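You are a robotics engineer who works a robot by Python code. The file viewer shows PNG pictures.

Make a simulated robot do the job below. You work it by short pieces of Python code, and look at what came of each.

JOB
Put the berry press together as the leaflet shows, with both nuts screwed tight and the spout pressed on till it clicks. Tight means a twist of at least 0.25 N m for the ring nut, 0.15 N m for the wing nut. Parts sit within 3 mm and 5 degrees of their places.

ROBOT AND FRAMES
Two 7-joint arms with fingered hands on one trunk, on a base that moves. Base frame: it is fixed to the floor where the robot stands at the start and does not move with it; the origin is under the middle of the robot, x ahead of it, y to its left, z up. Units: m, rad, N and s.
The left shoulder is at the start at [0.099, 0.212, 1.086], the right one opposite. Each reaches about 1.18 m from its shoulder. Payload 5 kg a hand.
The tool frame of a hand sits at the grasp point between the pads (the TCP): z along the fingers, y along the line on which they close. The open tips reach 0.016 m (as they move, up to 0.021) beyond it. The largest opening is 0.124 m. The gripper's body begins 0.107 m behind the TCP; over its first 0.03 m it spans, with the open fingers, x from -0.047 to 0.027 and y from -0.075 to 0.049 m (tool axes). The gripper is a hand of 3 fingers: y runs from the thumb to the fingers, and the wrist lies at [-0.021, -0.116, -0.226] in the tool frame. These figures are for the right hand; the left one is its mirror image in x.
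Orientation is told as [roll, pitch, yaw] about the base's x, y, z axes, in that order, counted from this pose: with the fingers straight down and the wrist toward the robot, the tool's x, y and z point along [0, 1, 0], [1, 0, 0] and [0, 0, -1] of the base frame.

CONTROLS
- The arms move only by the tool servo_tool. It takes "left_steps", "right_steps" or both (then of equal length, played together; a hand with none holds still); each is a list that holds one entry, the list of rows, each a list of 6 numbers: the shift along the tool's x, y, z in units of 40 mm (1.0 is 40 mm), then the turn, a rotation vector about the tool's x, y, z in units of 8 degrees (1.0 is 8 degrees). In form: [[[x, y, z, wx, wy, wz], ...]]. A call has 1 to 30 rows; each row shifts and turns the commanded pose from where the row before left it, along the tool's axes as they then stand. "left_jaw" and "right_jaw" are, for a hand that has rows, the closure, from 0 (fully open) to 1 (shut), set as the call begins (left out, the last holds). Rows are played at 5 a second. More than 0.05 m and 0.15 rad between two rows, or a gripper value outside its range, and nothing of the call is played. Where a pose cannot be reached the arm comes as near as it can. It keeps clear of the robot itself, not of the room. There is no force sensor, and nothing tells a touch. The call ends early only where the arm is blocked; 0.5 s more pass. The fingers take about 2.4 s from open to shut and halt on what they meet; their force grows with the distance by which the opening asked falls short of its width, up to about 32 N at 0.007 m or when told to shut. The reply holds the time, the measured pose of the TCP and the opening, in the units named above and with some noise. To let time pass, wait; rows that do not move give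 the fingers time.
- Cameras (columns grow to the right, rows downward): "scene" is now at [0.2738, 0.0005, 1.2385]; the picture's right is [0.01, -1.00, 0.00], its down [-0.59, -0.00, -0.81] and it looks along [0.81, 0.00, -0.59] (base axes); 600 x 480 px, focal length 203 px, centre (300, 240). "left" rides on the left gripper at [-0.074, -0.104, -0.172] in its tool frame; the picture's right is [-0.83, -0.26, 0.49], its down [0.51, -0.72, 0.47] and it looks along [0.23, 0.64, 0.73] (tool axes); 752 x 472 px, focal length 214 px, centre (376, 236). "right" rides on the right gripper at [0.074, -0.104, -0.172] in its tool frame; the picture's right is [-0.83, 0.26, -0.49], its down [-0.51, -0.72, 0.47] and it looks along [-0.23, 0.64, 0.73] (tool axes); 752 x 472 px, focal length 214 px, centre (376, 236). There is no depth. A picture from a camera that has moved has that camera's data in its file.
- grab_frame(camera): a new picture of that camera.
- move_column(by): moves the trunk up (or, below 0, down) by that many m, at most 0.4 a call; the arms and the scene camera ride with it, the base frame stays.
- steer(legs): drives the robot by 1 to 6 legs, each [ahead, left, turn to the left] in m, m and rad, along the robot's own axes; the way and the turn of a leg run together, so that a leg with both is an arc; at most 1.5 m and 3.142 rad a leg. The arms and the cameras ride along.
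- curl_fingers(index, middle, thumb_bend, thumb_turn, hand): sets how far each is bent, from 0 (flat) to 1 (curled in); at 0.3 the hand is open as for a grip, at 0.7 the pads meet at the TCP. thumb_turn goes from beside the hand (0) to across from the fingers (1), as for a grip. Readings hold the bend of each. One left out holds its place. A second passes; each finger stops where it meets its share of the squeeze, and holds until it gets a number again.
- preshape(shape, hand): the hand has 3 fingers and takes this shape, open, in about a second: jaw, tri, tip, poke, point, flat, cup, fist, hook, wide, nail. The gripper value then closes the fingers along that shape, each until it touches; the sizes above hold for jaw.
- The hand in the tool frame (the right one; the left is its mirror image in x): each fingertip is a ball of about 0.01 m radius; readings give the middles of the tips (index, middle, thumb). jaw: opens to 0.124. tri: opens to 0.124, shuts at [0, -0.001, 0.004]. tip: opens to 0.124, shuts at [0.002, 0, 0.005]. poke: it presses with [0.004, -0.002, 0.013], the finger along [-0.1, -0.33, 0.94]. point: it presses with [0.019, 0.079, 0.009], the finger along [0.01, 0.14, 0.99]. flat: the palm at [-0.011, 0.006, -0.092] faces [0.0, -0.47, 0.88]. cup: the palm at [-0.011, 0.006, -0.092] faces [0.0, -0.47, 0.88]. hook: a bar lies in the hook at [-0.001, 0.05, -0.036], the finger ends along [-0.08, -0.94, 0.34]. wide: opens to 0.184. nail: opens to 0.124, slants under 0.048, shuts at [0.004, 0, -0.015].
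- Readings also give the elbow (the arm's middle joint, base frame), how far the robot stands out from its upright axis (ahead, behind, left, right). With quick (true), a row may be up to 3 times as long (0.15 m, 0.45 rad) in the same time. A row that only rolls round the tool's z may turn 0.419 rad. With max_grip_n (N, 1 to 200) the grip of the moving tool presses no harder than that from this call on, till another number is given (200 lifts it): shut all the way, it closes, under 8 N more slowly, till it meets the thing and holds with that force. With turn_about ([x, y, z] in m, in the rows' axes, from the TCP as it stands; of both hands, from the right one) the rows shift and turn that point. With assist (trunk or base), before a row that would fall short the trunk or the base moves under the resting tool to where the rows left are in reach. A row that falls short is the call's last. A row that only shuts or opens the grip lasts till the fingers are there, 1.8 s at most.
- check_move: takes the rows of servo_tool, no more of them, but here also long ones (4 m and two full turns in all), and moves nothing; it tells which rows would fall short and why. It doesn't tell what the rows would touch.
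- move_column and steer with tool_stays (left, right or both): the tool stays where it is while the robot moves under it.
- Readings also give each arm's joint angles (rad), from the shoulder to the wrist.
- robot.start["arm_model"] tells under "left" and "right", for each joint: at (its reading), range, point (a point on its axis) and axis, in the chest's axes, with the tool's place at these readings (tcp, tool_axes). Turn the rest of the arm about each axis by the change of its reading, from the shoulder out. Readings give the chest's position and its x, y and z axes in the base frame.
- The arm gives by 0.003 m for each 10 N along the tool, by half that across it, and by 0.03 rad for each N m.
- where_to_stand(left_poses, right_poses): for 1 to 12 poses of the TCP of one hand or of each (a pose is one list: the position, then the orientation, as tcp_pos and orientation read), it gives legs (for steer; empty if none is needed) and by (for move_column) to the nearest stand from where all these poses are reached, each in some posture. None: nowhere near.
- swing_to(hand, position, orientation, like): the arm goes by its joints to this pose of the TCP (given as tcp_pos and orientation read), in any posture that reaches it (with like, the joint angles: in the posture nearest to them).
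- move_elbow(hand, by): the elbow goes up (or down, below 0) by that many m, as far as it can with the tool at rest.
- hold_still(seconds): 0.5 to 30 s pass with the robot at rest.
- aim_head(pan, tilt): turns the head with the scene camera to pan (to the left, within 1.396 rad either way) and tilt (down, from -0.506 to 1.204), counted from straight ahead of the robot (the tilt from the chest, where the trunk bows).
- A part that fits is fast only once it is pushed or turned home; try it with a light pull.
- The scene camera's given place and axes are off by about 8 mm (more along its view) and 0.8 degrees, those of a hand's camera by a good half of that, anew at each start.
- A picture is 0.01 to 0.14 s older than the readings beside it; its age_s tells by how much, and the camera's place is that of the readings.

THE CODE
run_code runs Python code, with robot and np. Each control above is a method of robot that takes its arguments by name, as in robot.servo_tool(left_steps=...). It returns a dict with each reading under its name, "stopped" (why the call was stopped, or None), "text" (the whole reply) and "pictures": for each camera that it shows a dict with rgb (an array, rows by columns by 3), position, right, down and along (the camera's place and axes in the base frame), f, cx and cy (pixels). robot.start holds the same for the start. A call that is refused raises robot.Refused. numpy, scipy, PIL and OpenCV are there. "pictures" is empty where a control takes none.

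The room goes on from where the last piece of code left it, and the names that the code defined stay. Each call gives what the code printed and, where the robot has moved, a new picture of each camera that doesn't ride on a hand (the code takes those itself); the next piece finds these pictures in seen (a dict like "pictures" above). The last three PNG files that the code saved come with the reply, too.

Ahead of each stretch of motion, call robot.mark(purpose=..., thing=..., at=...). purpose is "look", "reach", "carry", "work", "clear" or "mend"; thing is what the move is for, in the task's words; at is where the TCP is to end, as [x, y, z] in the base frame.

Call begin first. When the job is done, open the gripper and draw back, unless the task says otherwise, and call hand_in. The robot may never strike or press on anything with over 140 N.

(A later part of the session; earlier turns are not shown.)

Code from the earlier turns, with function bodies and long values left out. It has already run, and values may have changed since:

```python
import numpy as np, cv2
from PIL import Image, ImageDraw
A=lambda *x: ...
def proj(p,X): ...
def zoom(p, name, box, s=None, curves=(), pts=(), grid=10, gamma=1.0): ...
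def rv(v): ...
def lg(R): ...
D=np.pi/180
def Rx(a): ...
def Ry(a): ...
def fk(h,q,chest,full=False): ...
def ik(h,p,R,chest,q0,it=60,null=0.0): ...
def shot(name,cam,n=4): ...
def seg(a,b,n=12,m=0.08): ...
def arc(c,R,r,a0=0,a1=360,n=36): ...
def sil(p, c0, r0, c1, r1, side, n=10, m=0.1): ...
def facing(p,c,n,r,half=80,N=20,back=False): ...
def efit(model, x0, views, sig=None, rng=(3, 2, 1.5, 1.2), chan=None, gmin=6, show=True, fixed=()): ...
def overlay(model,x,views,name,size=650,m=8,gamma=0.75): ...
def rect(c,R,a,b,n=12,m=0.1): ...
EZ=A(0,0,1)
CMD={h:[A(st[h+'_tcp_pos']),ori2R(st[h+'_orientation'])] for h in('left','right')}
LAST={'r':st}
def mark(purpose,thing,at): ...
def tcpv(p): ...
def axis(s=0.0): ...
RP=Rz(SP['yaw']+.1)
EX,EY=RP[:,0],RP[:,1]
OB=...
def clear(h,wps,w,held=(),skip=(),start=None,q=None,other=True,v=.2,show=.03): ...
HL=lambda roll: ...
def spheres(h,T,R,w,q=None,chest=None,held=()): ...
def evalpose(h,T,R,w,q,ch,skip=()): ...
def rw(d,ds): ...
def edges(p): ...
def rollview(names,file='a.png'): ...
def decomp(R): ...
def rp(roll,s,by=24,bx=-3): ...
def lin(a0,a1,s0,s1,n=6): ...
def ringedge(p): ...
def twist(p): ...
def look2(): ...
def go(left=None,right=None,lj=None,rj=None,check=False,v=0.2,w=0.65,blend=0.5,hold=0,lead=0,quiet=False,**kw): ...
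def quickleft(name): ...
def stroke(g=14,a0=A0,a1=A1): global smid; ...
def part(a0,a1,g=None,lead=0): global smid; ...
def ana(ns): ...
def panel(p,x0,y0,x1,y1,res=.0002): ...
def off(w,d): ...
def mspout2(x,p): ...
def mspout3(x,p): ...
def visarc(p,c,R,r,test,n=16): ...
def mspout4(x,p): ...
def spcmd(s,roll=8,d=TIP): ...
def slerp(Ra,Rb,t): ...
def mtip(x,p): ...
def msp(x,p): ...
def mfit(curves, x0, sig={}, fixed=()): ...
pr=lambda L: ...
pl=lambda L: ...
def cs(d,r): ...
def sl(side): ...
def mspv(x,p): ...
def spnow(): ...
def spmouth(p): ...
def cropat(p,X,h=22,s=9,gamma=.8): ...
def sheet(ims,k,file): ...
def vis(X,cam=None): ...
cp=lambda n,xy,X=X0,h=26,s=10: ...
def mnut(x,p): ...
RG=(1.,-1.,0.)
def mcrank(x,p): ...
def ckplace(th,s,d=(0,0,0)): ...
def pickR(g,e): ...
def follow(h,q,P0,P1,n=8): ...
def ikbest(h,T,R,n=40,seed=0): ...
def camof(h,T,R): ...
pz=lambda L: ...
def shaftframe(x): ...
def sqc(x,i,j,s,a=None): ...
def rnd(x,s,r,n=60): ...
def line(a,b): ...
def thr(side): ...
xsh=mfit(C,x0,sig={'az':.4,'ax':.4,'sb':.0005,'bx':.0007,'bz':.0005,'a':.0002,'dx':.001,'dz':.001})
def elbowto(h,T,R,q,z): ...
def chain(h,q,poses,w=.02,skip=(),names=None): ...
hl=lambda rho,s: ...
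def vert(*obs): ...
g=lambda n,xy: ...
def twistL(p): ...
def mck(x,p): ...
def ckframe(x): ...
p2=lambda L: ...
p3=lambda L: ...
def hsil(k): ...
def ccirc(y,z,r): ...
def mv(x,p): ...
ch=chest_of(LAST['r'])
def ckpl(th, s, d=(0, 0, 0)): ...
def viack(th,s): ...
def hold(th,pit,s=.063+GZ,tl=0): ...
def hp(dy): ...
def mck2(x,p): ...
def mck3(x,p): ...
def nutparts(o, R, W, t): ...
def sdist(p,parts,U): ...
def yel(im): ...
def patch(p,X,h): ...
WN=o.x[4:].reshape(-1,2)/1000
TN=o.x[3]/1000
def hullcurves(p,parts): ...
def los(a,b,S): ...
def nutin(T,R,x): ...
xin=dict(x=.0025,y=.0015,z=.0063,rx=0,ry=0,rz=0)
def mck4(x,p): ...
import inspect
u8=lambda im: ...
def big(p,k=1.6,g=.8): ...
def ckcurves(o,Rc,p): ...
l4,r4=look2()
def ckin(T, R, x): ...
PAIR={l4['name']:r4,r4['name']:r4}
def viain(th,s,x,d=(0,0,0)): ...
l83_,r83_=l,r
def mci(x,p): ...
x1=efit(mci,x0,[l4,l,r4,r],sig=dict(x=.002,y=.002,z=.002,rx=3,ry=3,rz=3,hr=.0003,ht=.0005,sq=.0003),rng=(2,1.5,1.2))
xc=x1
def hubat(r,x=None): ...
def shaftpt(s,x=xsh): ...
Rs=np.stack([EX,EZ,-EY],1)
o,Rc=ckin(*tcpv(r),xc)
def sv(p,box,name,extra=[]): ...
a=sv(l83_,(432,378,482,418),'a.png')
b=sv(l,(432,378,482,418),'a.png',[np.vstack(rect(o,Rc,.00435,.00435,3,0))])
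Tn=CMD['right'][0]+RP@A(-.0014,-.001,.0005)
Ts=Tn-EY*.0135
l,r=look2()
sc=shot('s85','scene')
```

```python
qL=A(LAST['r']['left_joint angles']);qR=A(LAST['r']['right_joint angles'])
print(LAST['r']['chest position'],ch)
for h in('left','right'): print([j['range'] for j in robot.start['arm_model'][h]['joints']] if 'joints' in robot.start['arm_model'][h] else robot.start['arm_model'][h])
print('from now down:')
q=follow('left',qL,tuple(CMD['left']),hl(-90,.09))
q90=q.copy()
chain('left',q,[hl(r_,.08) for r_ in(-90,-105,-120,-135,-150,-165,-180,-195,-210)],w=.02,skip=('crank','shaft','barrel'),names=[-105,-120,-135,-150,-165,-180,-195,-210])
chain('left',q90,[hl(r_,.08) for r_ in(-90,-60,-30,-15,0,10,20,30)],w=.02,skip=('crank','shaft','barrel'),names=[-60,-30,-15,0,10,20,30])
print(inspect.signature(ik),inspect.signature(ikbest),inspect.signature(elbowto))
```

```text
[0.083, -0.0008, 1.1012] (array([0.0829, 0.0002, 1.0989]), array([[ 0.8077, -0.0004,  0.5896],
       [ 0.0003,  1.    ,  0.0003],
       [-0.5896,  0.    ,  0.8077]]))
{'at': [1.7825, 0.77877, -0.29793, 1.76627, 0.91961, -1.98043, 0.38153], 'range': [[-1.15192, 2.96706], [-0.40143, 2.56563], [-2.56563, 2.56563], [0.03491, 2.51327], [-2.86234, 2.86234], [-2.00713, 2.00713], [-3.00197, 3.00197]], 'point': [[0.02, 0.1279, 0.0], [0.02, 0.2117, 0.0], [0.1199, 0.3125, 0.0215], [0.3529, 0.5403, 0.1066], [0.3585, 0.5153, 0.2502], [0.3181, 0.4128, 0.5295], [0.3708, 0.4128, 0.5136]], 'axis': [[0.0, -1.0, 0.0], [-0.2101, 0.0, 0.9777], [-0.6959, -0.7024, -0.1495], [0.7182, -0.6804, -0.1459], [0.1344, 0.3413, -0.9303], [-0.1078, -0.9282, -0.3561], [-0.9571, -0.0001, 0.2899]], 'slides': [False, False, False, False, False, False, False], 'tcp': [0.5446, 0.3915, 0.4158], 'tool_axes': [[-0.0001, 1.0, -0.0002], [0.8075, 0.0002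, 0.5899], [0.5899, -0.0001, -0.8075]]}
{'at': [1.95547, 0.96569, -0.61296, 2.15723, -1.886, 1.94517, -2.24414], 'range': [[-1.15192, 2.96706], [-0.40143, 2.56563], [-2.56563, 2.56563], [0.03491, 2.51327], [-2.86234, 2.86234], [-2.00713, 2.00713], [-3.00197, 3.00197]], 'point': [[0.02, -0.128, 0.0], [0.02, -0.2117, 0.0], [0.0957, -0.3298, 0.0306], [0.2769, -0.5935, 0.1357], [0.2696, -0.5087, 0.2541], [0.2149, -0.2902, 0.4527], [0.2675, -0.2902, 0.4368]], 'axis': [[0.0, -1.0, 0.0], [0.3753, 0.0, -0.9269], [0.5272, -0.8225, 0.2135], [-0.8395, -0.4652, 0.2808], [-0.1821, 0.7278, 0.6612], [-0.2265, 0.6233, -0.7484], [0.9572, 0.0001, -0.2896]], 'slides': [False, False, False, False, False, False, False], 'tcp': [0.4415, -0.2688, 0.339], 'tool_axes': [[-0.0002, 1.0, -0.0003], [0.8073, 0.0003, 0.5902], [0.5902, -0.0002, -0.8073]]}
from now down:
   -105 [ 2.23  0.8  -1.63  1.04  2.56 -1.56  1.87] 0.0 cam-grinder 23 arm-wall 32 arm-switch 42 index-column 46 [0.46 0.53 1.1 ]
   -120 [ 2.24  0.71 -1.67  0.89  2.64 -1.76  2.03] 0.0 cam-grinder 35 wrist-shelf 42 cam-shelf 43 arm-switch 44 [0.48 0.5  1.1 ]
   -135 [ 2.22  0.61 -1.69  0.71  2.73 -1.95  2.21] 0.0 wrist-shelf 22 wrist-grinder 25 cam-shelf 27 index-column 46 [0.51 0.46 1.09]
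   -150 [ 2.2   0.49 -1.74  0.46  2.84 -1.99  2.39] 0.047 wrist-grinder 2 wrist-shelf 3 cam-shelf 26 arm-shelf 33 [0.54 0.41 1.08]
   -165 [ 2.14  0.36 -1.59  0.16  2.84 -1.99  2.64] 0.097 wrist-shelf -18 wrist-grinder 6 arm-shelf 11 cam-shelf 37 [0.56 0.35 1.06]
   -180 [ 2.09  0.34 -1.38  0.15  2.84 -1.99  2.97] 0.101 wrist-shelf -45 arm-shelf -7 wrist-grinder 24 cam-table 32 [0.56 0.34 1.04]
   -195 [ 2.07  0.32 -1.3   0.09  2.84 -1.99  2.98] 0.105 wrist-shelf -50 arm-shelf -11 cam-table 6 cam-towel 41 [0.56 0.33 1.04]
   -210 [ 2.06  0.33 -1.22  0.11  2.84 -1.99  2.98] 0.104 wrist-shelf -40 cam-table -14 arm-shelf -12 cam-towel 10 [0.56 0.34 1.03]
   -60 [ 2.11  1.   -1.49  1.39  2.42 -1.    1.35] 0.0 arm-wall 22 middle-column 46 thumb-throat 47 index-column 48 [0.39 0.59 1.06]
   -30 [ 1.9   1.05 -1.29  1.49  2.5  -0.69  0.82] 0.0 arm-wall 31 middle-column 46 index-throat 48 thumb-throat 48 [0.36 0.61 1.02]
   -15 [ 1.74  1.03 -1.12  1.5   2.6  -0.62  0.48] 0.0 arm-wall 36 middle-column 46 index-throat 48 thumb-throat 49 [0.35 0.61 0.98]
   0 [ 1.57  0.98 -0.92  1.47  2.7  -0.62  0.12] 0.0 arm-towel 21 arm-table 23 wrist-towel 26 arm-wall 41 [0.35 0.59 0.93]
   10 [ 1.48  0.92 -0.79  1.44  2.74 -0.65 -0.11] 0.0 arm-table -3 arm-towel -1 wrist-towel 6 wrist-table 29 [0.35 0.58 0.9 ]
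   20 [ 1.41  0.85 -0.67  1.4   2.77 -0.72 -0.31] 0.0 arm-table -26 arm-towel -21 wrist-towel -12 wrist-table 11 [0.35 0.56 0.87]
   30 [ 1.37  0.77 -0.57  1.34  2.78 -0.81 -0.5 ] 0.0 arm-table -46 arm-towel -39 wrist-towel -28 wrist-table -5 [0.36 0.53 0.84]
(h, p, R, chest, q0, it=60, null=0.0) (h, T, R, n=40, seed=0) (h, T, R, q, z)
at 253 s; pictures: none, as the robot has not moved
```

```python
print(WN,TN,xin,LAST['r']['left_fingertips'],LAST['r']['left_gripper_width'])
def nutsheet(prs,x,file,h=20,s=14):
    top=[];bot=[]
    for lp,p in prs:
        T,R=tcpv(lp);o,Rn=nutin(T,R,x);c=o+Rn[:,2]*.01
        im=cropat(p,c,h=h,s=s,gamma=.7);top.append(im);I=Image.fromarray(im.copy());d=ImageDraw.Draw(I);u0=proj(p,c)-h
        for cv in hullcurves(p,nutparts(o,Rn,WN,TN)): d.line([tuple(q) for q in (proj(p,cv)-u0)*s],fill=(0,255,255))
        bot.append(np.asarray(I))
    sheet(top+bot,len(top),file)
nutsheet([(l,l),(l,r),(l83_,r83_),(l4,r4)],xin,'a.png',h=18,s=12)
```

```text
[[0.0077 0.0015]
 [0.0145 0.0053]
 [0.0184 0.0118]
 [0.0192 0.0151]
 [0.0162 0.0211]
 [0.0102 0.0193]
 [0.0066 0.0122]] 0.003532268049135664 {'x': 0.0025, 'y': 0.0015, 'z': 0.0063, 'rx': 0, 'ry': 0, 'rz': 0} [[-0.0078, 0.0112, 0.0048], [0.0159, 0.0133, 0.0037], [0.0003, -0.0135, 0.0043]] 0.0057
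at 253 s; pictures: a.png
```

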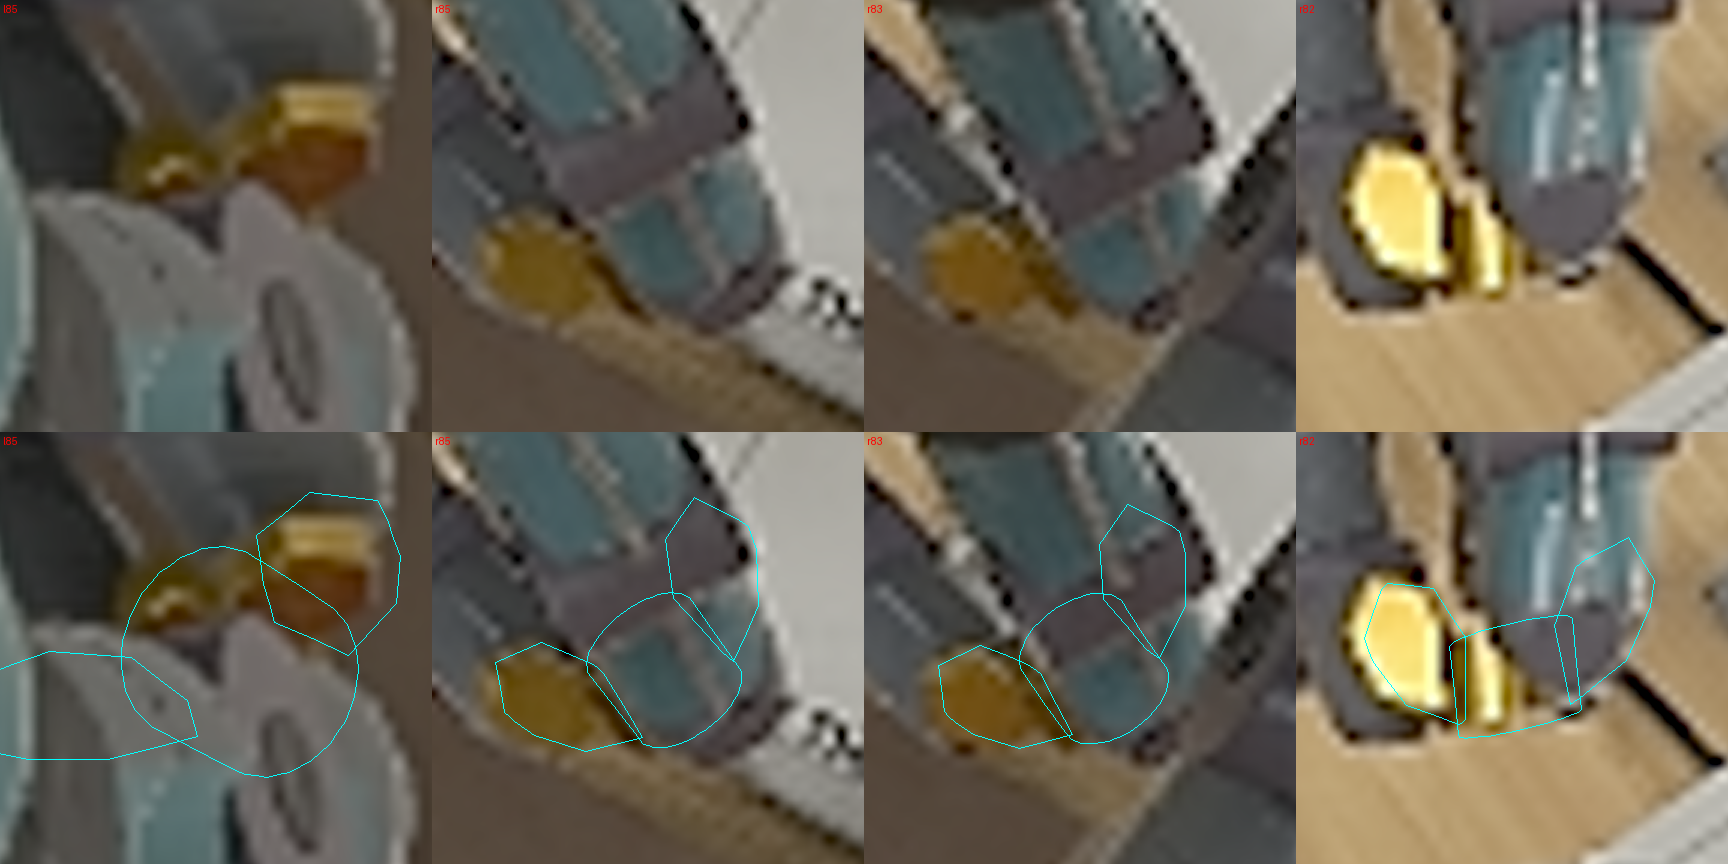

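```python
def pair(PL,wl,qL,PR,wr,qR,k=3):
    SL=spheres('left',*PL,wl,qL,ch);SR=spheres('right',*PR,wr,qR,ch);o={}
    for n,c,r in SL:
        for m,d,s in SR: o[n,m]=min(o.get((n,m),9),np.linalg.norm(c-d)-r-s)
    return ' '.join('L%s-R%s %.0f'%(*kk,d*1000) for kk,d in sorted(o.items(),key=lambda t:t[1])[:k])
T85,R85=tcpv(r);o85,Rc85=ckin(T85,R85,xc)
SH=axis(0)+RP@A(-.0009,0,.0006)   # shaft axis as now seen
def rgrip(th,phi,deep=None,bias=0.):
    # right TCP pose with the crank at th, hand rolled so that phi=th-pitch
    deep=.0125*(90-phi)*D if deep is None else deep
    Q=rv(-EY*(th-90)*D);h0=T85+R85@A(xc['x'],xc['y'],xc['z']);u=Q@(-EX)
    h=SH+Q@(h0-SH)+u*bias;R=rv(-EY*(th-phi)*D)@R85
    return h-R@A(xc['x'],xc['y'],xc['z']-deep),R
Pv=(SH+EY*.125,HL(-118))
clear('left',[Pv],.006,skip=('crank',),show=.045)
for phi,(t0,t1) in((65,(120,55)),(60,(115,50)),(55,(105,40))):
    print('phi',phi)
    ql=follow('left',qL,tuple(CMD['left']),hl(-120,.08));qr=follow('right',qR,(T85,R85),rgrip(t0,phi));P0=hl(-120,.08);P1=rgrip(t0,phi)
    for t in np.linspace(0,1,7):
        PL=hl(-120+115*t,.078);PR=rgrip(t0+(t1-t0)*t,phi);ql=follow('left',ql,P0,PL,3);qr=follow('right',qr,P1,PR,3);P0,P1=PL,PR
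        qr,e,txt=evalpose('right',*PR,.02,qr,ch,('crank',))
        print('  %.2f'%t,pair(PL,.03,ql,PR,.02,qr),'|',np.round(qr,2),round(e,3),txt)
```

```text
cam-grinder -7@27; arm-switch 15@39; arm-wall 17@39; middle-other index 21@39; cam-shelf 26@39; middle-other middle 32@39; index-shaft 32@39; thumb-shaft 33@34; middle-shaft 35@39; wrist-grinder 35@39; middle-towel 35@16; thumb-other index 38@39; palm-shelf 38@39; wrist-shelf 39@39; thumb-other middle 44@39; index-other index 45@39 | ik 0.000 [ 2.23  0.73 -1.66  0.81  2.61 -1.82  1.96] elbow [0.48 0.5  1.1 ]
phi 65
  0.00 Lmiddle-Rindex -2 Lmiddle-Rmiddle 2 Lindex-Rindex 26 | [ 2.46 -0.12 -2.08  1.7  -2.84  1.76 -0.97] 0.0 middle-barrel 40 thumb-block 46 middle-shaft 47 index-shaft 55
  0.17 Lmiddle-Rmiddle 20 Lmiddle-Rindex 23 Lindex-Rmiddle 45 | [ 2.48 -0.06 -1.97  1.72 -2.68  1.67 -1.06] 0.0 middle-barrel 40 middle-shaft 47 index-shaft 55 thumb-block 60
  0.33 Lthumb-Rmiddle 34 Lmiddle-Rmiddle 36 Lthumb-Rindex 39 | [ 2.5  -0.02 -1.87  1.7  -2.5   1.59 -1.18] 0.0 middle-barrel 40 middle-shaft 47 index-shaft 55 index-barrel 61
  0.50 Lthumb-Rmiddle 16 Lthumb-Rindex 19 Lmiddle-Rmiddle 51 | [ 2.5   0.01 -1.78  1.63 -2.31  1.53 -1.32] 0.0 middle-barrel 40 middle-shaft 47 index-shaft 55 index-barrel 61
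  0.67 Lthumb-Rindex 3 Lthumb-Rmiddle 4 Lthumb-Rthumb 51 | [ 2.49  0.02 -1.69  1.53 -2.12  1.51 -1.47] 0.0 middle-barrel 40 middle-shaft 47 index-shaft 56 index-barrel 61
  0.83 Lthumb-Rindex 1 Lthumb-Rmiddle 6 Lthumb-Rthumb 40 | [ 2.48  0.01 -1.62  1.39 -1.95  1.52 -1.63] 0.0 middle-barrel 40 middle-shaft 47 index-shaft 56 middle-throat 59
  1.00 Lthumb-Rindex 13 Lthumb-Rmiddle 17 Lthumb-Rthumb 44 | [ 2.46 -0.03 -1.56  1.21 -1.79  1.57 -1.8 ] 0.0 middle-barrel 40 middle-shaft 47 index-shaft 55 middle-throat 56
phi 60
  0.00 Lmiddle-Rindex 3 Lmiddle-Rmiddle 5 Lmiddle-Rthumb 28 | [ 2.46 -0.11 -2.07  1.71 -2.84  1.77 -0.98] 0.0 middle-barrel 41 middle-shaft 48 thumb-block 50 index-shaft 55
  0.17 Lmiddle-Rmiddle 24 Lmiddle-Rindex 28 Lmiddle-Rthumb 47 | [ 2.48 -0.06 -1.96  1.72 -2.68  1.67 -1.08] 0.0 middle-barrel 41 middle-shaft 48 index-shaft 55 index-barrel 61
  0.33 Lthumb-Rmiddle 33 Lthumb-Rindex 37 Lmiddle-Rmiddle 39 | [ 2.5  -0.01 -1.86  1.7  -2.5   1.6  -1.19] 0.0 middle-barrel 41 middle-shaft 48 index-shaft 55 index-barrel 61
  0.50 Lthumb-Rmiddle 16 Lthumb-Rindex 17 Lmiddle-Rmiddle 54 | [ 2.5   0.01 -1.76  1.63 -2.31  1.54 -1.33] 0.0 middle-barrel 41 middle-shaft 48 index-shaft 56 index-barrel 61
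  0.67 Lthumb-Rindex 3 Lthumb-Rmiddle 6 Lthumb-Rthumb 48 | [ 2.49  0.02 -1.68  1.52 -2.12  1.51 -1.49] 0.0 middle-barrel 41 middle-shaft 48 index-shaft 56 index-barrel 61
  0.83 Lthumb-Rindex 2 Lthumb-Rmiddle 7 Lthumb-Rthumb 38 | [ 2.48  0.   -1.61  1.38 -1.95  1.52 -1.65] 0.0 middle-barrel 41 middle-shaft 48 index-shaft 56 middle-throat 59
  1.00 Lthumb-Rindex 17 Lthumb-Rmiddle 20 Lthumb-Rthumb 45 | [ 2.46 -0.03 -1.55  1.19 -1.79  1.57 -1.81] 0.0 middle-barrel 41 middle-shaft 48 index-shaft 56 middle-throat 56
phi 55
  0.00 Lmiddle-Rmiddle 12 Lmiddle-Rindex 12 Lmiddle-Rthumb 31 | [ 2.47 -0.08 -2.    1.73 -2.78  1.73 -1.04] 0.0 middle-barrel 42 middle-shaft 49 index-shaft 55 index-barrel 61
  0.17 Lmiddle-Rmiddle 29 Lmiddle-Rindex 36 Lthumb-Rmiddle 45 | [ 2.48 -0.03 -1.89  1.72 -2.61  1.64 -1.15] 0.0 middle-barrel 42 middle-shaft 49 index-shaft 55 index-barrel 61
  0.33 Lthumb-Rmiddle 29 Lthumb-Rindex 32 Lmiddle-Rmiddle 45 | [ 2.49  0.01 -1.79  1.67 -2.42  1.58 -1.28] 0.0 middle-barrel 42 middle-shaft 49 index-shaft 55 index-barrel 61
  0.50 Lthumb-Rmiddle 12 Lthumb-Rindex 13 Lmiddle-Rmiddle 58 | [ 2.49  0.02 -1.7   1.58 -2.23  1.53 -1.42] 0.0 middle-barrel 42 middle-shaft 49 index-shaft 55 index-barrel 61
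  0.67 Lthumb-Rindex 2 Lthumb-Rmiddle 6 Lthumb-Rthumb 42 | [ 2.48  0.02 -1.63  1.45 -2.05  1.53 -1.58] 0.0 middle-barrel 42 middle-shaft 49 index-shaft 55 middle-throat 60
  0.83 Lthumb-Rindex 6 Lthumb-Rmiddle 10 Lthumb-Rthumb 37 | [ 2.46 -0.01 -1.56  1.28 -1.88  1.55 -1.74] 0.0 middle-barrel 42 middle-shaft 49 index-shaft 55 middle-throat 57
  1.00 Lthumb-Rindex 24 Lthumb-Rmiddle 26 Lthumb-Rthumb 47 | [ 2.45 -0.07 -1.51  1.07 -1.74  1.61 -1.91] 0.0 middle-barrel 42 middle-shaft 49 middle-throat 55 index-shaft 55
at 253 s; pictures: none, as the robot has not moved
```

```python
P0=tuple(CMD['left'])
for rho in(-120,-105,-90,-75,-60,-45,-30):
    P=(SH+EY*.097,HL(rho));q=follow('left',qL,P0,P);q,e,txt=evalpose('left',*P,.006,q,ch,('crank','shaft','barrel'))
    E=fk('left',q,ch,True)[2][3];print(rho,np.round(q,2),txt,np.round(E,2))
    q2=elbowto('left',*P,q,E[2]+.08);q2=q2[0] if isinstance(q2,tuple) else q2
    q2,e,txt=evalpose('left',*P,.006,q2,ch,('crank','shaft','barrel'));print('     up',np.round(q2,2),txt,np.round(fk('left',q2,ch,True)[2][3],2))
print(evalpose('left',*P0,.006,qL,ch,('crank',))[2])
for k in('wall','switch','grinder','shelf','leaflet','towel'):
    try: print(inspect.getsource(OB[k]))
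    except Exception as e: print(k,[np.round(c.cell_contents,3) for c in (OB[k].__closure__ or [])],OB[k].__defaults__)
```

```text
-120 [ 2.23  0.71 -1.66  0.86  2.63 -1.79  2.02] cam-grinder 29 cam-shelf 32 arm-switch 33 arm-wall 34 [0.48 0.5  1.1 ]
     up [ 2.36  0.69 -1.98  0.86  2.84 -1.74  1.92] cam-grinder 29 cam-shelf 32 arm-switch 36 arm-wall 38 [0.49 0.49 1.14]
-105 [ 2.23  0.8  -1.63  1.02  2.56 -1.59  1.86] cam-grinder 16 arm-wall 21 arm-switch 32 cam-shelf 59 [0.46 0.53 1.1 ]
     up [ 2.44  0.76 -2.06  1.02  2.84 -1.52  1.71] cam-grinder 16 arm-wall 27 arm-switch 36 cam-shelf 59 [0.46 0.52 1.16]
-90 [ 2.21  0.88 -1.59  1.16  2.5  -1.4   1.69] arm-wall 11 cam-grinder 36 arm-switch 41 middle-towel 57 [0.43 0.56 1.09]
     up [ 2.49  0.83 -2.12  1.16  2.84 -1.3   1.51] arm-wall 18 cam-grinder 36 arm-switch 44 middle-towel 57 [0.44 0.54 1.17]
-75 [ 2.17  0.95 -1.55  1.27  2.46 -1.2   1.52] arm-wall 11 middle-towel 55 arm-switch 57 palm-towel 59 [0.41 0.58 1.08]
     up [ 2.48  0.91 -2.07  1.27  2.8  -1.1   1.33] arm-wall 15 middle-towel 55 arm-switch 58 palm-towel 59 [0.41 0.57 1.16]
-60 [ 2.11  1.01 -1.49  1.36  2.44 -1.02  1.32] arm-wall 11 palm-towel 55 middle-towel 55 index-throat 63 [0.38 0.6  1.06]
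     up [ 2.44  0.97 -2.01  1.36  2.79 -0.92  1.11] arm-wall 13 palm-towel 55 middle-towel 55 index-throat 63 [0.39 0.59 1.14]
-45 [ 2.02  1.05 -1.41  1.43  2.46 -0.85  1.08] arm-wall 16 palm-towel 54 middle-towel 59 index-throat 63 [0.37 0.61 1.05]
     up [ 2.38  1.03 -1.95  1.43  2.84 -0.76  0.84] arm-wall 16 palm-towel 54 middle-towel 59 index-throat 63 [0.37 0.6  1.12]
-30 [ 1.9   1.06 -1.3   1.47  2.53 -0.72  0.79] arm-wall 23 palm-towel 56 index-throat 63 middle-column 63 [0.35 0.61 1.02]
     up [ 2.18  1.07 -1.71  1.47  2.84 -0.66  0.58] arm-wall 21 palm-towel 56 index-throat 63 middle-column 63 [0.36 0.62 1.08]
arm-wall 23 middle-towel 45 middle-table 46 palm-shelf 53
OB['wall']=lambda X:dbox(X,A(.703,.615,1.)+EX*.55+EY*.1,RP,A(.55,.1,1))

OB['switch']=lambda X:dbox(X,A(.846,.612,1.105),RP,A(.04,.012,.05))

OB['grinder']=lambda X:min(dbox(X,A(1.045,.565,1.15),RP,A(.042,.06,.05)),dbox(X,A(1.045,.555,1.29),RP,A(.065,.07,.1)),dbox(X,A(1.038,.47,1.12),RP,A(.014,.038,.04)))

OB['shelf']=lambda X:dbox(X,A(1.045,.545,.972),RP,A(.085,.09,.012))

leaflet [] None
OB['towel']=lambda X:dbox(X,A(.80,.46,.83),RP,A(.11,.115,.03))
at 253 s; pictures: none, as the robot has not moved
```

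```python
EO=CMD['right'][0]-T85;RO=CMD['right'][1]@R85.T;print(EO@RP*1000)
EO=EO+EY*.0003
def rcmd(th,phi,deep=None,bias=0.):
    T,R=rgrip(th,phi,deep,bias);return T+EO,RO@R
mark('work','crank',rcmd(105,55)[0])
go(right=[rcmd(90,90,bias=.002)+(.02,)],blend=0,quiet=True)
go(right=[rcmd(90+8*t,90-18*t,bias=.002)+(.1,.25) for t in(.25,.5,.75,1)],blend=.2,lead=1,max_grip_n=5)
l,r=look2();print(twist(r),LAST['r']['right_fingertips']);PAIR[l['name']]=r;PAIR[r['name']]=r
xt={**xc,'z':xc['z']-.0125*18*D}
def mhd(x,p):
    o,R=ckin(*tcpv(PAIR[p['name']]),x);a=o-R[:,1]*.0851;n=R[:,2]
    return [(sil(p,a+n*.03,.0125,a+n*.052,.0125,1,10),None),(sil(p,a+n*.048,.0125,a+n*.054,.0125,-1,4),None),(facing(p,a+n*.0656,n,.0081,70,10,back=True),None)]
overlay(mhd,xt,[r],'a.png',size=700,m=14)
Image.fromarray(np.hstack([cropat(l,axis(.06),h=70,s=5),cropat(l,axis(.06),h=35,s=10)])).save('b.png')
```

```text
[ 0.5276 -1.8559  3.2809]
right tcp [0.7891 0.2571 0.9606] err mm [-1.2  1.2 -3.1] deg [-0.13  0.01  0.13] w 0.0193 elbow [ 0.56 -0.18  1.21] q [ 2.46  0.   -1.79  1.66 -2.4   1.57 -1.29] t 256.3
(array([-1.5,  1.5, -2.6]), array([-0.07, -0.02,  0.09])) [[0.0095, 0.017, 0.0049], [-0.0144, 0.0187, 0.0046], [0.0006, -0.024, 0.0036]]
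at 256 s; pictures: scene, a.png, b.png
```

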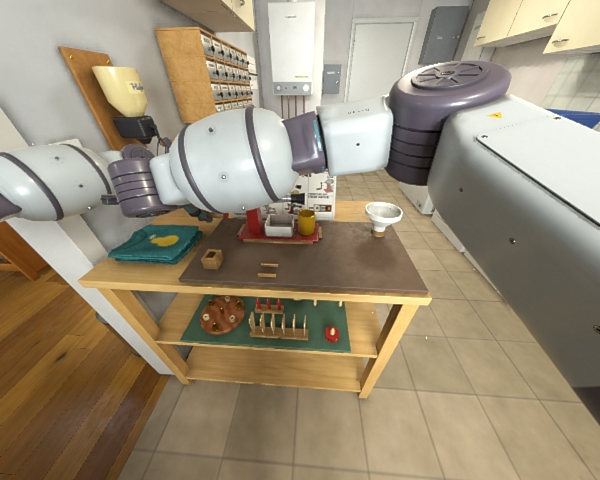

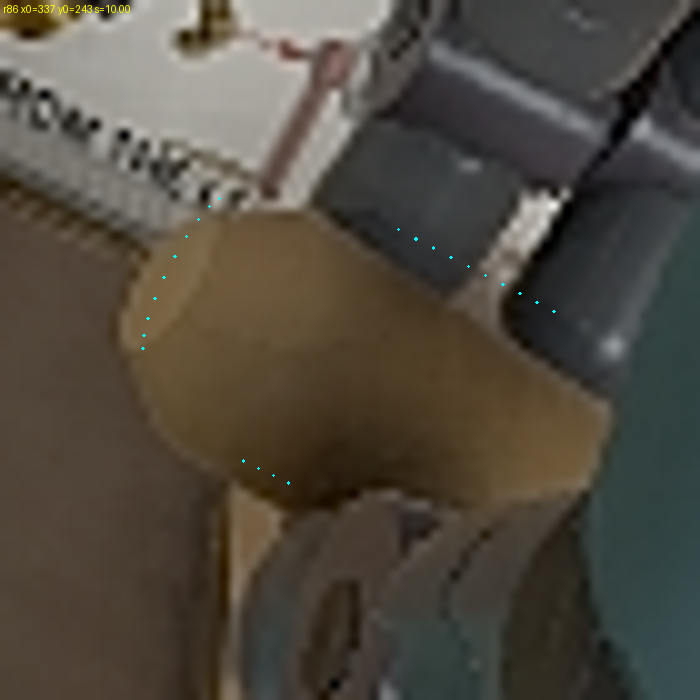

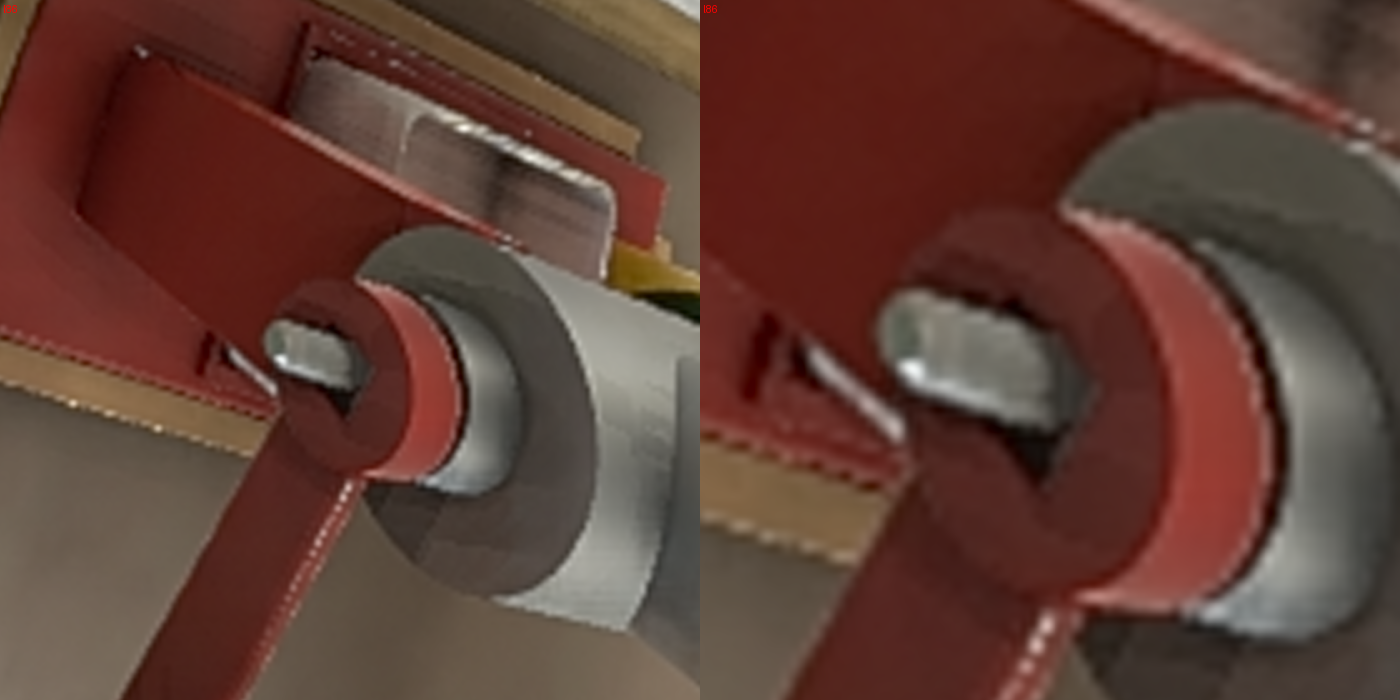

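```python
def ckw(x):
    c,R=ckpl(x['th'],x['s'],(x['dx'],0,x['dz']));return c,R@Rx(x['a'])@Ry(x['b'])
def mcw(x,p):
    o,R=ckw(x);a=o-R[:,1]*.0851;n=R[:,2];hr=.012
    if p['cam']=='left':
        return [(facing(p,o-n*.012,n,hr,55,12),RG),(facing(p,o,n,hr,60,12),None),(sil(p,o,hr,o-n*.012,hr,1,4,.2),None),(sil(p,o,hr,o-n*.012,hr,-1,4,.2),None)]+[(seg(o-n*x['az']-R[:,1]*.018+R[:,0]*k*x['aw'],o-n*x['az']-R[:,1]*.05+R[:,0]*k*x['aw'],10),None) for k in(1,-1)]
    return [(sil(p,a+n*.025,.0125,a+n*.052,.0125,1,10),None),(sil(p,a+n*.048,.0125,a+n*.054,.0125,-1,4),None),(facing(p,a+n*.0656,n,.0081,70,10,back=True),None)]
xw=dict(th=103.,s=.0618,dx=-.0015,dz=.0003,a=-2.,b=0.,az=.0035,aw=.008)
overlay(mcw,xw,[l,r],'b.png',size=700,m=10)
xw=efit(mcw,xw,[l,r],sig=dict(th=3,s=.001,dx=.001,dz=.0005,a=3,b=3,az=.001,aw=.001),rng=(3,2,1.5,1.2))
overlay(mcw,xw,[l,r],'a.png',size=700,m=10)
def inhand(r,xw):
    T,R=tcpv(r);o,Rc=ckw(xw);h=o-Rc[:,1]*.0851+Rc[:,2]*.0375
    return np.round((h-T)@R*1000,1),np.round(Rc[:,2]@R,3),np.round(np.arctan2(Rc[:,1]@R[:,1],Rc[:,1]@R[:,2])/D,1)
print(inhand(r,xw))
```

```text
th=104.7991(0.4092) s=0.0626(0.0007) dx=-0.0027(0.0001) dz=0.0012(0.0005) a=-0.8750(0.4357) b=6.9627(0.4699) az=0.0033(0.0003) aw=0.0067(0.0001) | n 80 med 0.13
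(array([ 0.4, -2.4,  5.6]), array([ 0.993, -0.011, -0.116]), np.float64(78.8))
at 256 s; pictures: b.png, a.png
```

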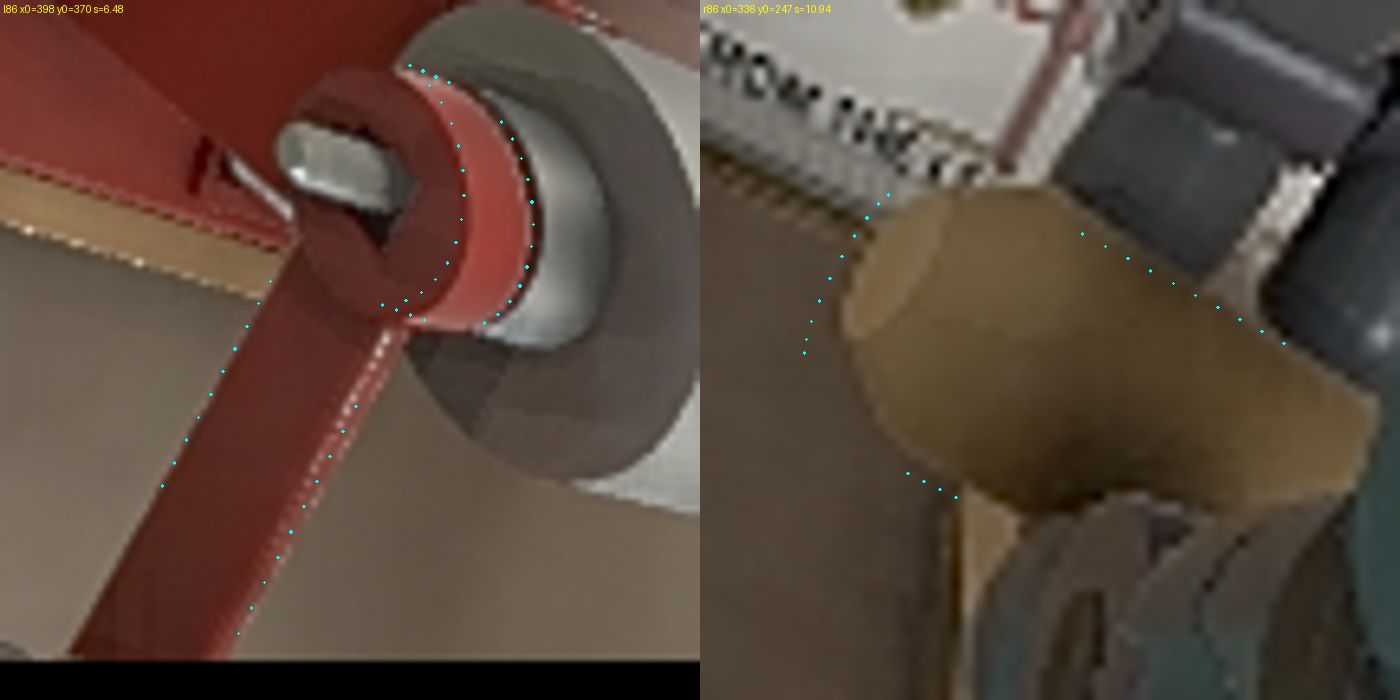

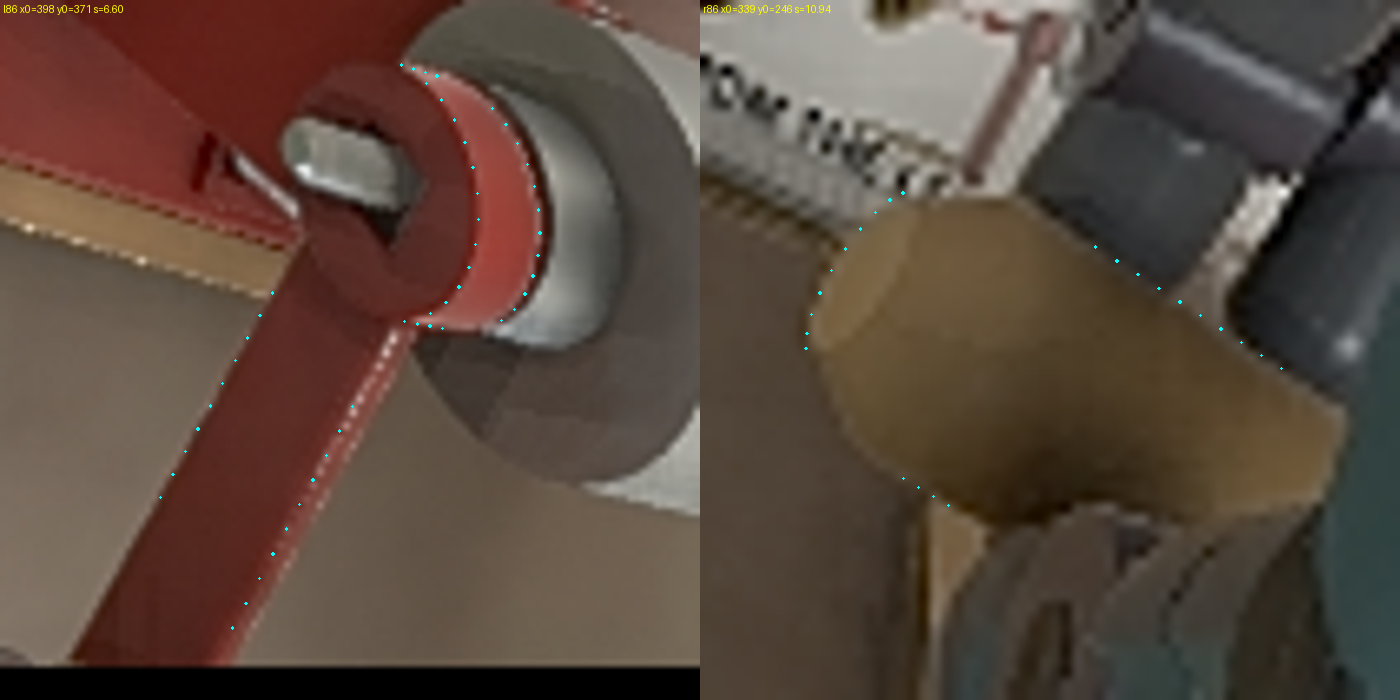

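```python
T86,R86=tcpv(r);o_,Rc_=ckw(xw);CKo=(o_-T86)@R86;CKR=R86.T@Rc_
EO=CMD['right'][0]-T86;RO=CMD['right'][1]@R86.T
def rcmd(th,s=.0618,d=(-.0009,0,.0006)):
    c,Rc=ckpl(th,s,d);R=Rc@CKR.T;return c-R@CKo+EO,RO@R
EO=EO+RP@A(-.0004,0,.0003)
P=rcmd(104);print((P[0]-CMD['right'][0])@RP*1000,lg(P[1]@CMD['right'][1].T)@RP/D)
mark('work','crank',P[0])
go(right=[P+(.02,.6)],blend=.2,lead=2,max_grip_n=10)
l,r=look2();print(twist(r),LAST['r']['right_fingertips']);PAIR[l['name']]=r;PAIR[r['name']]=r
xw2=efit(mcw,{**xw,'b':0.,'a':0.,'dx':-.001,'dz':.0006,'s':.0618,'th':104.},[l,r],sig=dict(th=3,s=.001,dx=.001,dz=.0005,a=3,b=3,az=.001,aw=.001),rng=(3,2,1.5,1.2))
overlay(mcw,xw2,[l,r],'a.png',size=700,m=10);print(inhand(r,xw2))
```

```text
[ 1.7467 -1.0411 -3.6942] [-6.9602  0.8637 -0.8813]
right tcp [0.79   0.2577 0.9562] err mm [-2.   2.9 -3.8] deg [ 0.03 -0.02 -0.01] w 0.0185 elbow [ 0.56 -0.16  1.19] q [ 2.41 -0.03 -1.76  1.61 -2.42  1.65 -1.42] t 258.5
(array([-2. ,  1.7, -3.3]), array([ 0.04, -0.11, -0.18])) [[0.009, 0.0161, 0.0043], [-0.015, 0.0174, 0.0039], [0.0016, -0.0228, 0.0044]]
th=106.1206(0.3477) s=0.0628(0.0005) dx=-0.0015(0.0001) dz=0.0007(0.0004) a=0.2889(0.3391) b=3.7074(0.4431) az=0.0057(0.0003) aw=0.0076(0.0001) | n 79 med 0.11
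(array([ 0.8, -2.2,  5.8]), array([ 0.984, -0.01 , -0.18 ]), np.float64(80.9))
at 259 s; pictures: scene, a.png
```

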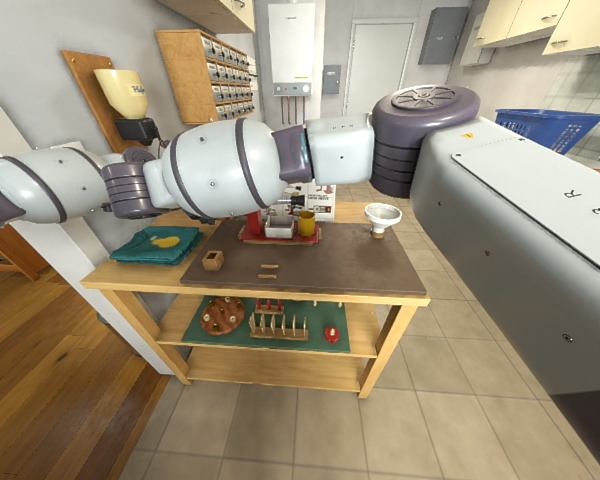

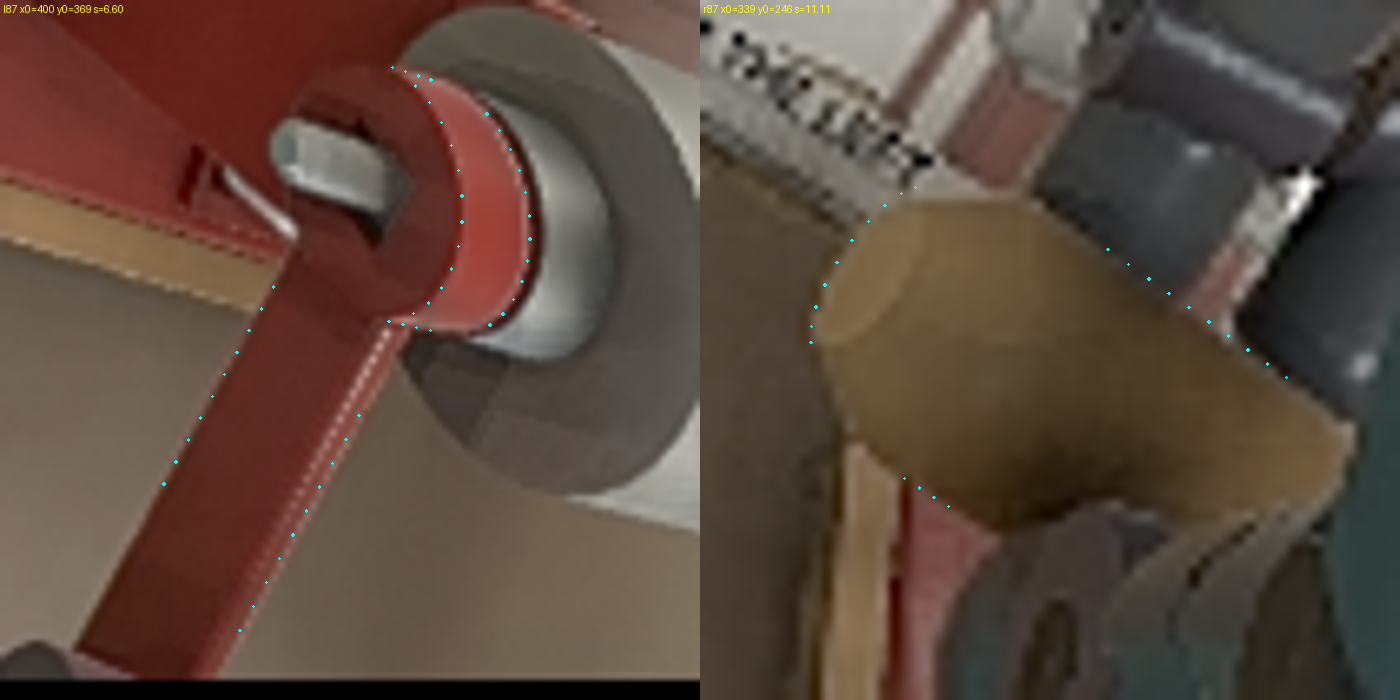

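```python
l87_,r87_=l,r
ims=[zoom(p,'a.png',(432,372,492,432),s=10,gamma=.7,grid=5) for p in(l85,l86,l87)]
Image.fromarray(np.hstack(ims)).save('a.png')
def mtp(x,p):
    c=lambda s:axis(s)+RP@A(x['dx'],0,x['dz'])
    return [(sil(p,c(.066),x['rt'],c(.075),x['rt'],k,8),RG) for k in(1,-1)]+[(facing(p,c(x['st']),EY,.0019,60,7,back=True),RG)]
XT={}
for p in(l85,l86,l87): XT[p['name']]=efit(mtp,dict(dx=-.001,dz=.0006,rt=.0029,st=.0768),[p],sig=dict(dx=.002,dz=.0004,rt=.0003,st=.001),rng=(2,1.5,1.2))
overlay(mtp,XT['l87'],[l87],'b.png',size=600,m=8)
```

```text
a.png box (432, 372, 492, 432) scale 10
a.png box (432, 372, 492, 432) scale 10
a.png box (432, 372, 492, 432) scale 10
dx=-0.0010(0.0001) dz=0.0007(0.0004) rt=0.0034(0.0001) st=0.0760(0.0005) | n 27 med 0.10
dx=-0.0020(0.0001) dz=0.0007(0.0004) rt=0.0034(0.0001) st=0.0763(0.0004) | n 27 med 0.10
dx=-0.0009(0.0001) dz=0.0006(0.0004) rt=0.0035(0.0001) st=0.0767(0.0004) | n 27 med 0.05
at 259 s; pictures: a.png, b.png
```

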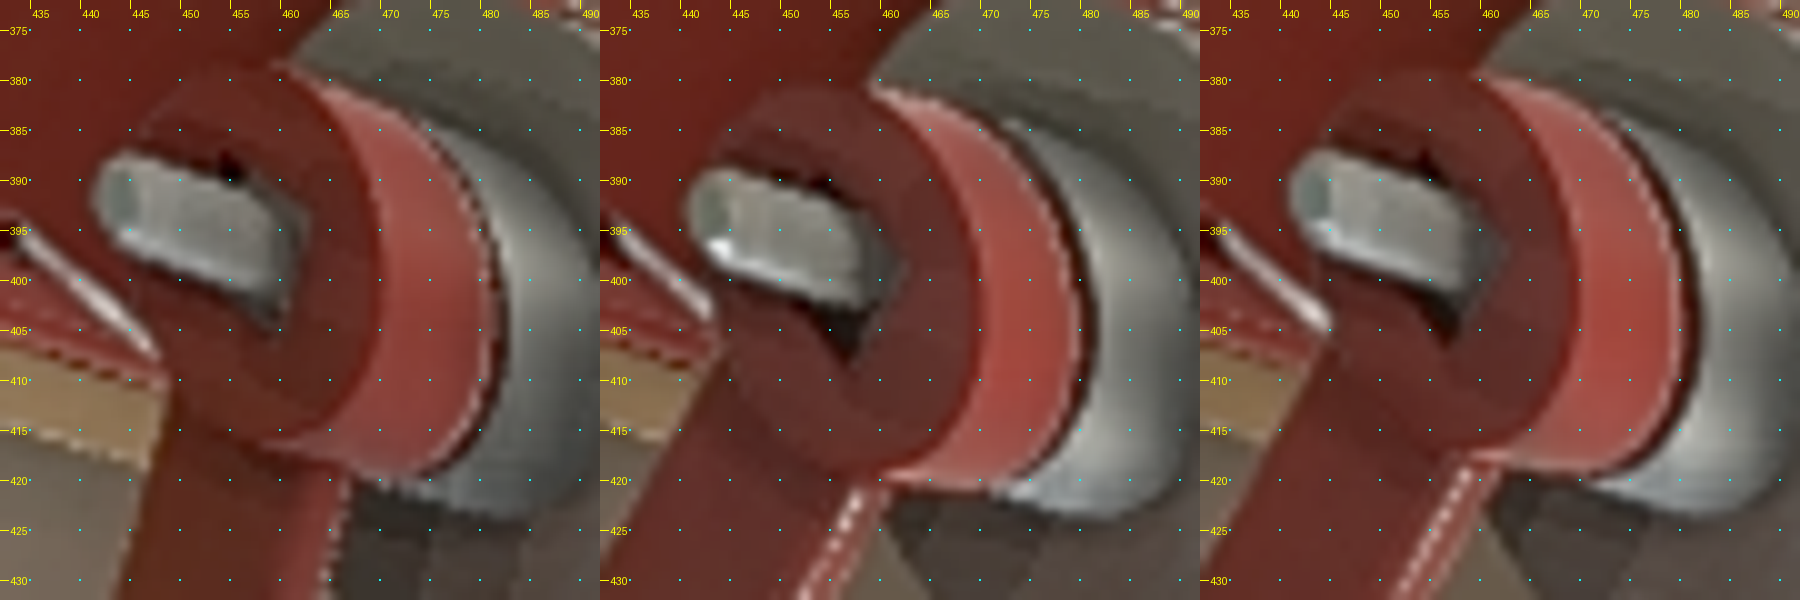

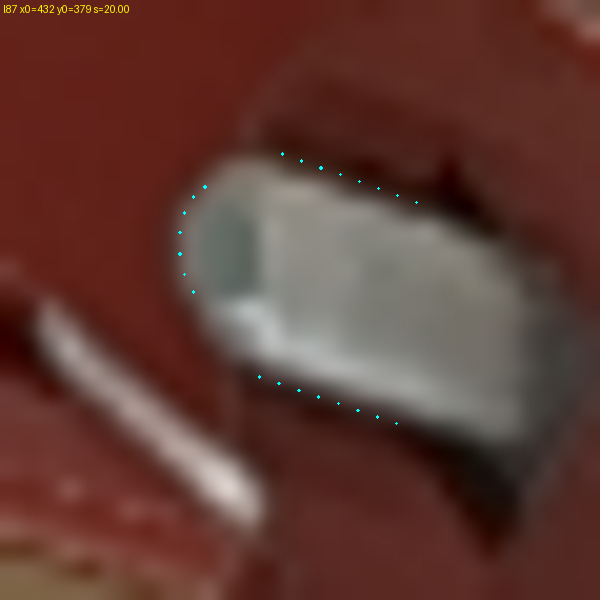

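```python
SH=axis(0)+RP@A(-.0009,0,.0005)
qL=A(LAST['r']['left_joint angles']);qR=A(LAST['r']['right_joint angles']);TR_,RR_=tcpv(r)
SR=spheres('right',TR_,RR_,.02,qR,ch)
OB['crank']=lambda X:min(np.linalg.norm(X-c)-rr for c,rr in CKS)
def setck(xw):
    global CKS
    o,R=ckw(xw);a=o-R[:,1]*.0851
    CKS=[(o-R[:,2]*.006-R[:,1]*t,.008 if t else .0115) for t in np.linspace(0,.085,8)]+[(a+R[:,2]*z,.0125) for z in(.013,.025,.04,.054)]
setck(xw2)
def score(wps,w=.006,n=7,skip=(),start=None,q=None,verbose=False):
    P0=start or tuple(CMD['left']);q=qL.copy() if q is None else q;o={}
    for P in wps:
        for t in np.linspace(0,1,n+1)[1:]:
            T=P0[0]+(P[0]-P0[0])*t;R=slerp(P0[1],P[1],t);q,e,_=ik('left',T,R,ch,q,it=12)
            for nm,c,rr in spheres('left',T,R,w,q,ch):
                for k in('wall','switch','grinder','shelf','towel','leaflet','shaft','crank','barrel','table'):
                    if k not in skip: o[nm,k]=min(o.get((nm,k),9),OB[k](c)-rr)
                for m,d,s_ in SR: o[nm,'R'+m]=min(o.get((nm,'R'+m),9),np.linalg.norm(c-d)-rr-s_)
        P0=P
    return ' '.join('%s-%s %.0f'%(*k,d*1000) for k,d in sorted(o.items(),key=lambda t:t[1])[:5])
for s_ in(.10,.115,.125):
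    Pv=(SH+EY*s_,HL(-120))
    print(s_,'los',round(los(r['position'],SH+EY*(s_-.012),[x for x in SR if x[0] not in('cam',)]+[('c',c,rr) for c,rr in CKS])*1000,1),score([Pv]))
Pv=(SH+EY*.12,HL(-120))
for d,tl in(((.02,.105,-.02),15),((.01,.11,-.01),0),((0,.11,-.03),10),((.03,.11,-.03),25),((.01,.105,.0),10)):
    for rho in(-85,-100):
        W=(SH+RP@A(d),RP@Rx(tl)@RP.T@HL(rho));print(d,tl,rho,score([W,Pv],n=5))
```

```text
0.1 los -8.0 cam-grinder 1 index-shaft 10 thumb-shaft 10 middle-shaft 14 middle-Rindex 14
0.115 los 2.2 cam-grinder -6 middle-Rindex 18 arm-switch 21 arm-wall 22 index-shaft 23
0.125 los 9.3 cam-grinder -8 arm-switch 15 arm-wall 19 cam-shelf 22 middle-Rindex 22
(0.02, 0.105, -0.02) 15 -85 cam-grinder 0 thumb-shaft 13 arm-switch 18 middle-Rindex 20 arm-wall 21
(0.02, 0.105, -0.02) 15 -100 cam-grinder -2 thumb-shaft 16 arm-switch 18 middle-Rindex 20 arm-wall 21
(0.01, 0.11, -0.01) 0 -85 arm-wall 3 cam-grinder 14 thumb-shaft 18 arm-switch 18 middle-Rindex 20
(0.01, 0.11, -0.01) 0 -100 cam-grinder 12 arm-wall 13 arm-switch 18 thumb-shaft 18 middle-Rindex 20
(0, 0.11, -0.03) 10 -85 cam-grinder 13 arm-wall 14 thumb-shaft 17 arm-switch 18 middle-Rindex 20
(0, 0.11, -0.03) 10 -100 cam-grinder 14 thumb-shaft 17 arm-switch 18 middle-Rindex 20 arm-wall 21
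(0.03, 0.11, -0.03) 25 -85 cam-grinder -5 arm-switch 18 middle-Rindex 20 arm-wall 21 thumb-shaft 21
(0.03, 0.11, -0.03) 25 -100 cam-grinder -4 arm-switch 18 middle-Rindex 20 arm-wall 21 thumb-shaft 23
(0.01, 0.105, 0.0) 10 -85 cam-grinder 3 thumb-shaft 13 middle-shaft 16 arm-switch 18 arm-wall 19
(0.01, 0.105, 0.0) 10 -100 cam-grinder -0 thumb-shaft 14 middle-shaft 15 arm-switch 18 index-shaft 19
at 259 s; pictures: none, as the robot has not moved
```

```python
Pv=(SH+EY*.118,HL(-122))
for d,tl,rho in(((-.005,.108,-.035),12,-95),((-.005,.11,-.035),8,-100),((-.008,.112,-.03),10,-100),((-.005,.112,-.04),5,-105),((-.01,.115,-.03),12,-105),((0,.11,-.045),10,-100)):
    W=(SH+RP@A(d),RP@Rx(tl)@RP.T@HL(rho));print(d,tl,rho,score([W,Pv],n=7))
W=(SH+RP@A(-.005,.11,-.035),RP@Rx(8)@RP.T@HL(-100))
go(left=[W,Pv],check=True)
```

```text
(-0.005, 0.108, -0.035) 12 -95 cam-grinder 15 thumb-shaft 16 middle-Rindex 19 cam-shelf 19 arm-switch 20
(-0.005, 0.11, -0.035) 8 -100 arm-wall 19 thumb-shaft 19 middle-Rindex 19 cam-shelf 19 arm-switch 20
(-0.008, 0.112, -0.03) 10 -100 cam-grinder 17 middle-Rindex 19 thumb-shaft 19 cam-shelf 19 arm-wall 20
(-0.005, 0.112, -0.04) 5 -105 arm-wall 17 middle-Rindex 19 cam-shelf 19 middle-towel 20 arm-switch 20
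(-0.01, 0.115, -0.03) 12 -105 cam-grinder 17 middle-Rindex 19 cam-shelf 19 arm-switch 20 thumb-shaft 21
(0, 0.11, -0.045) 10 -100 middle-Rindex 19 cam-shelf 19 middle-towel 19 thumb-shaft 20 arm-switch 20
14 rows: every row is in reach
left fingertips at the last pose, as now bent (base frame): [[0.876, 0.267, 0.955], [0.855, 0.268, 0.965], [0.882, 0.269, 0.98]]
at 259 s; pictures: scene
```

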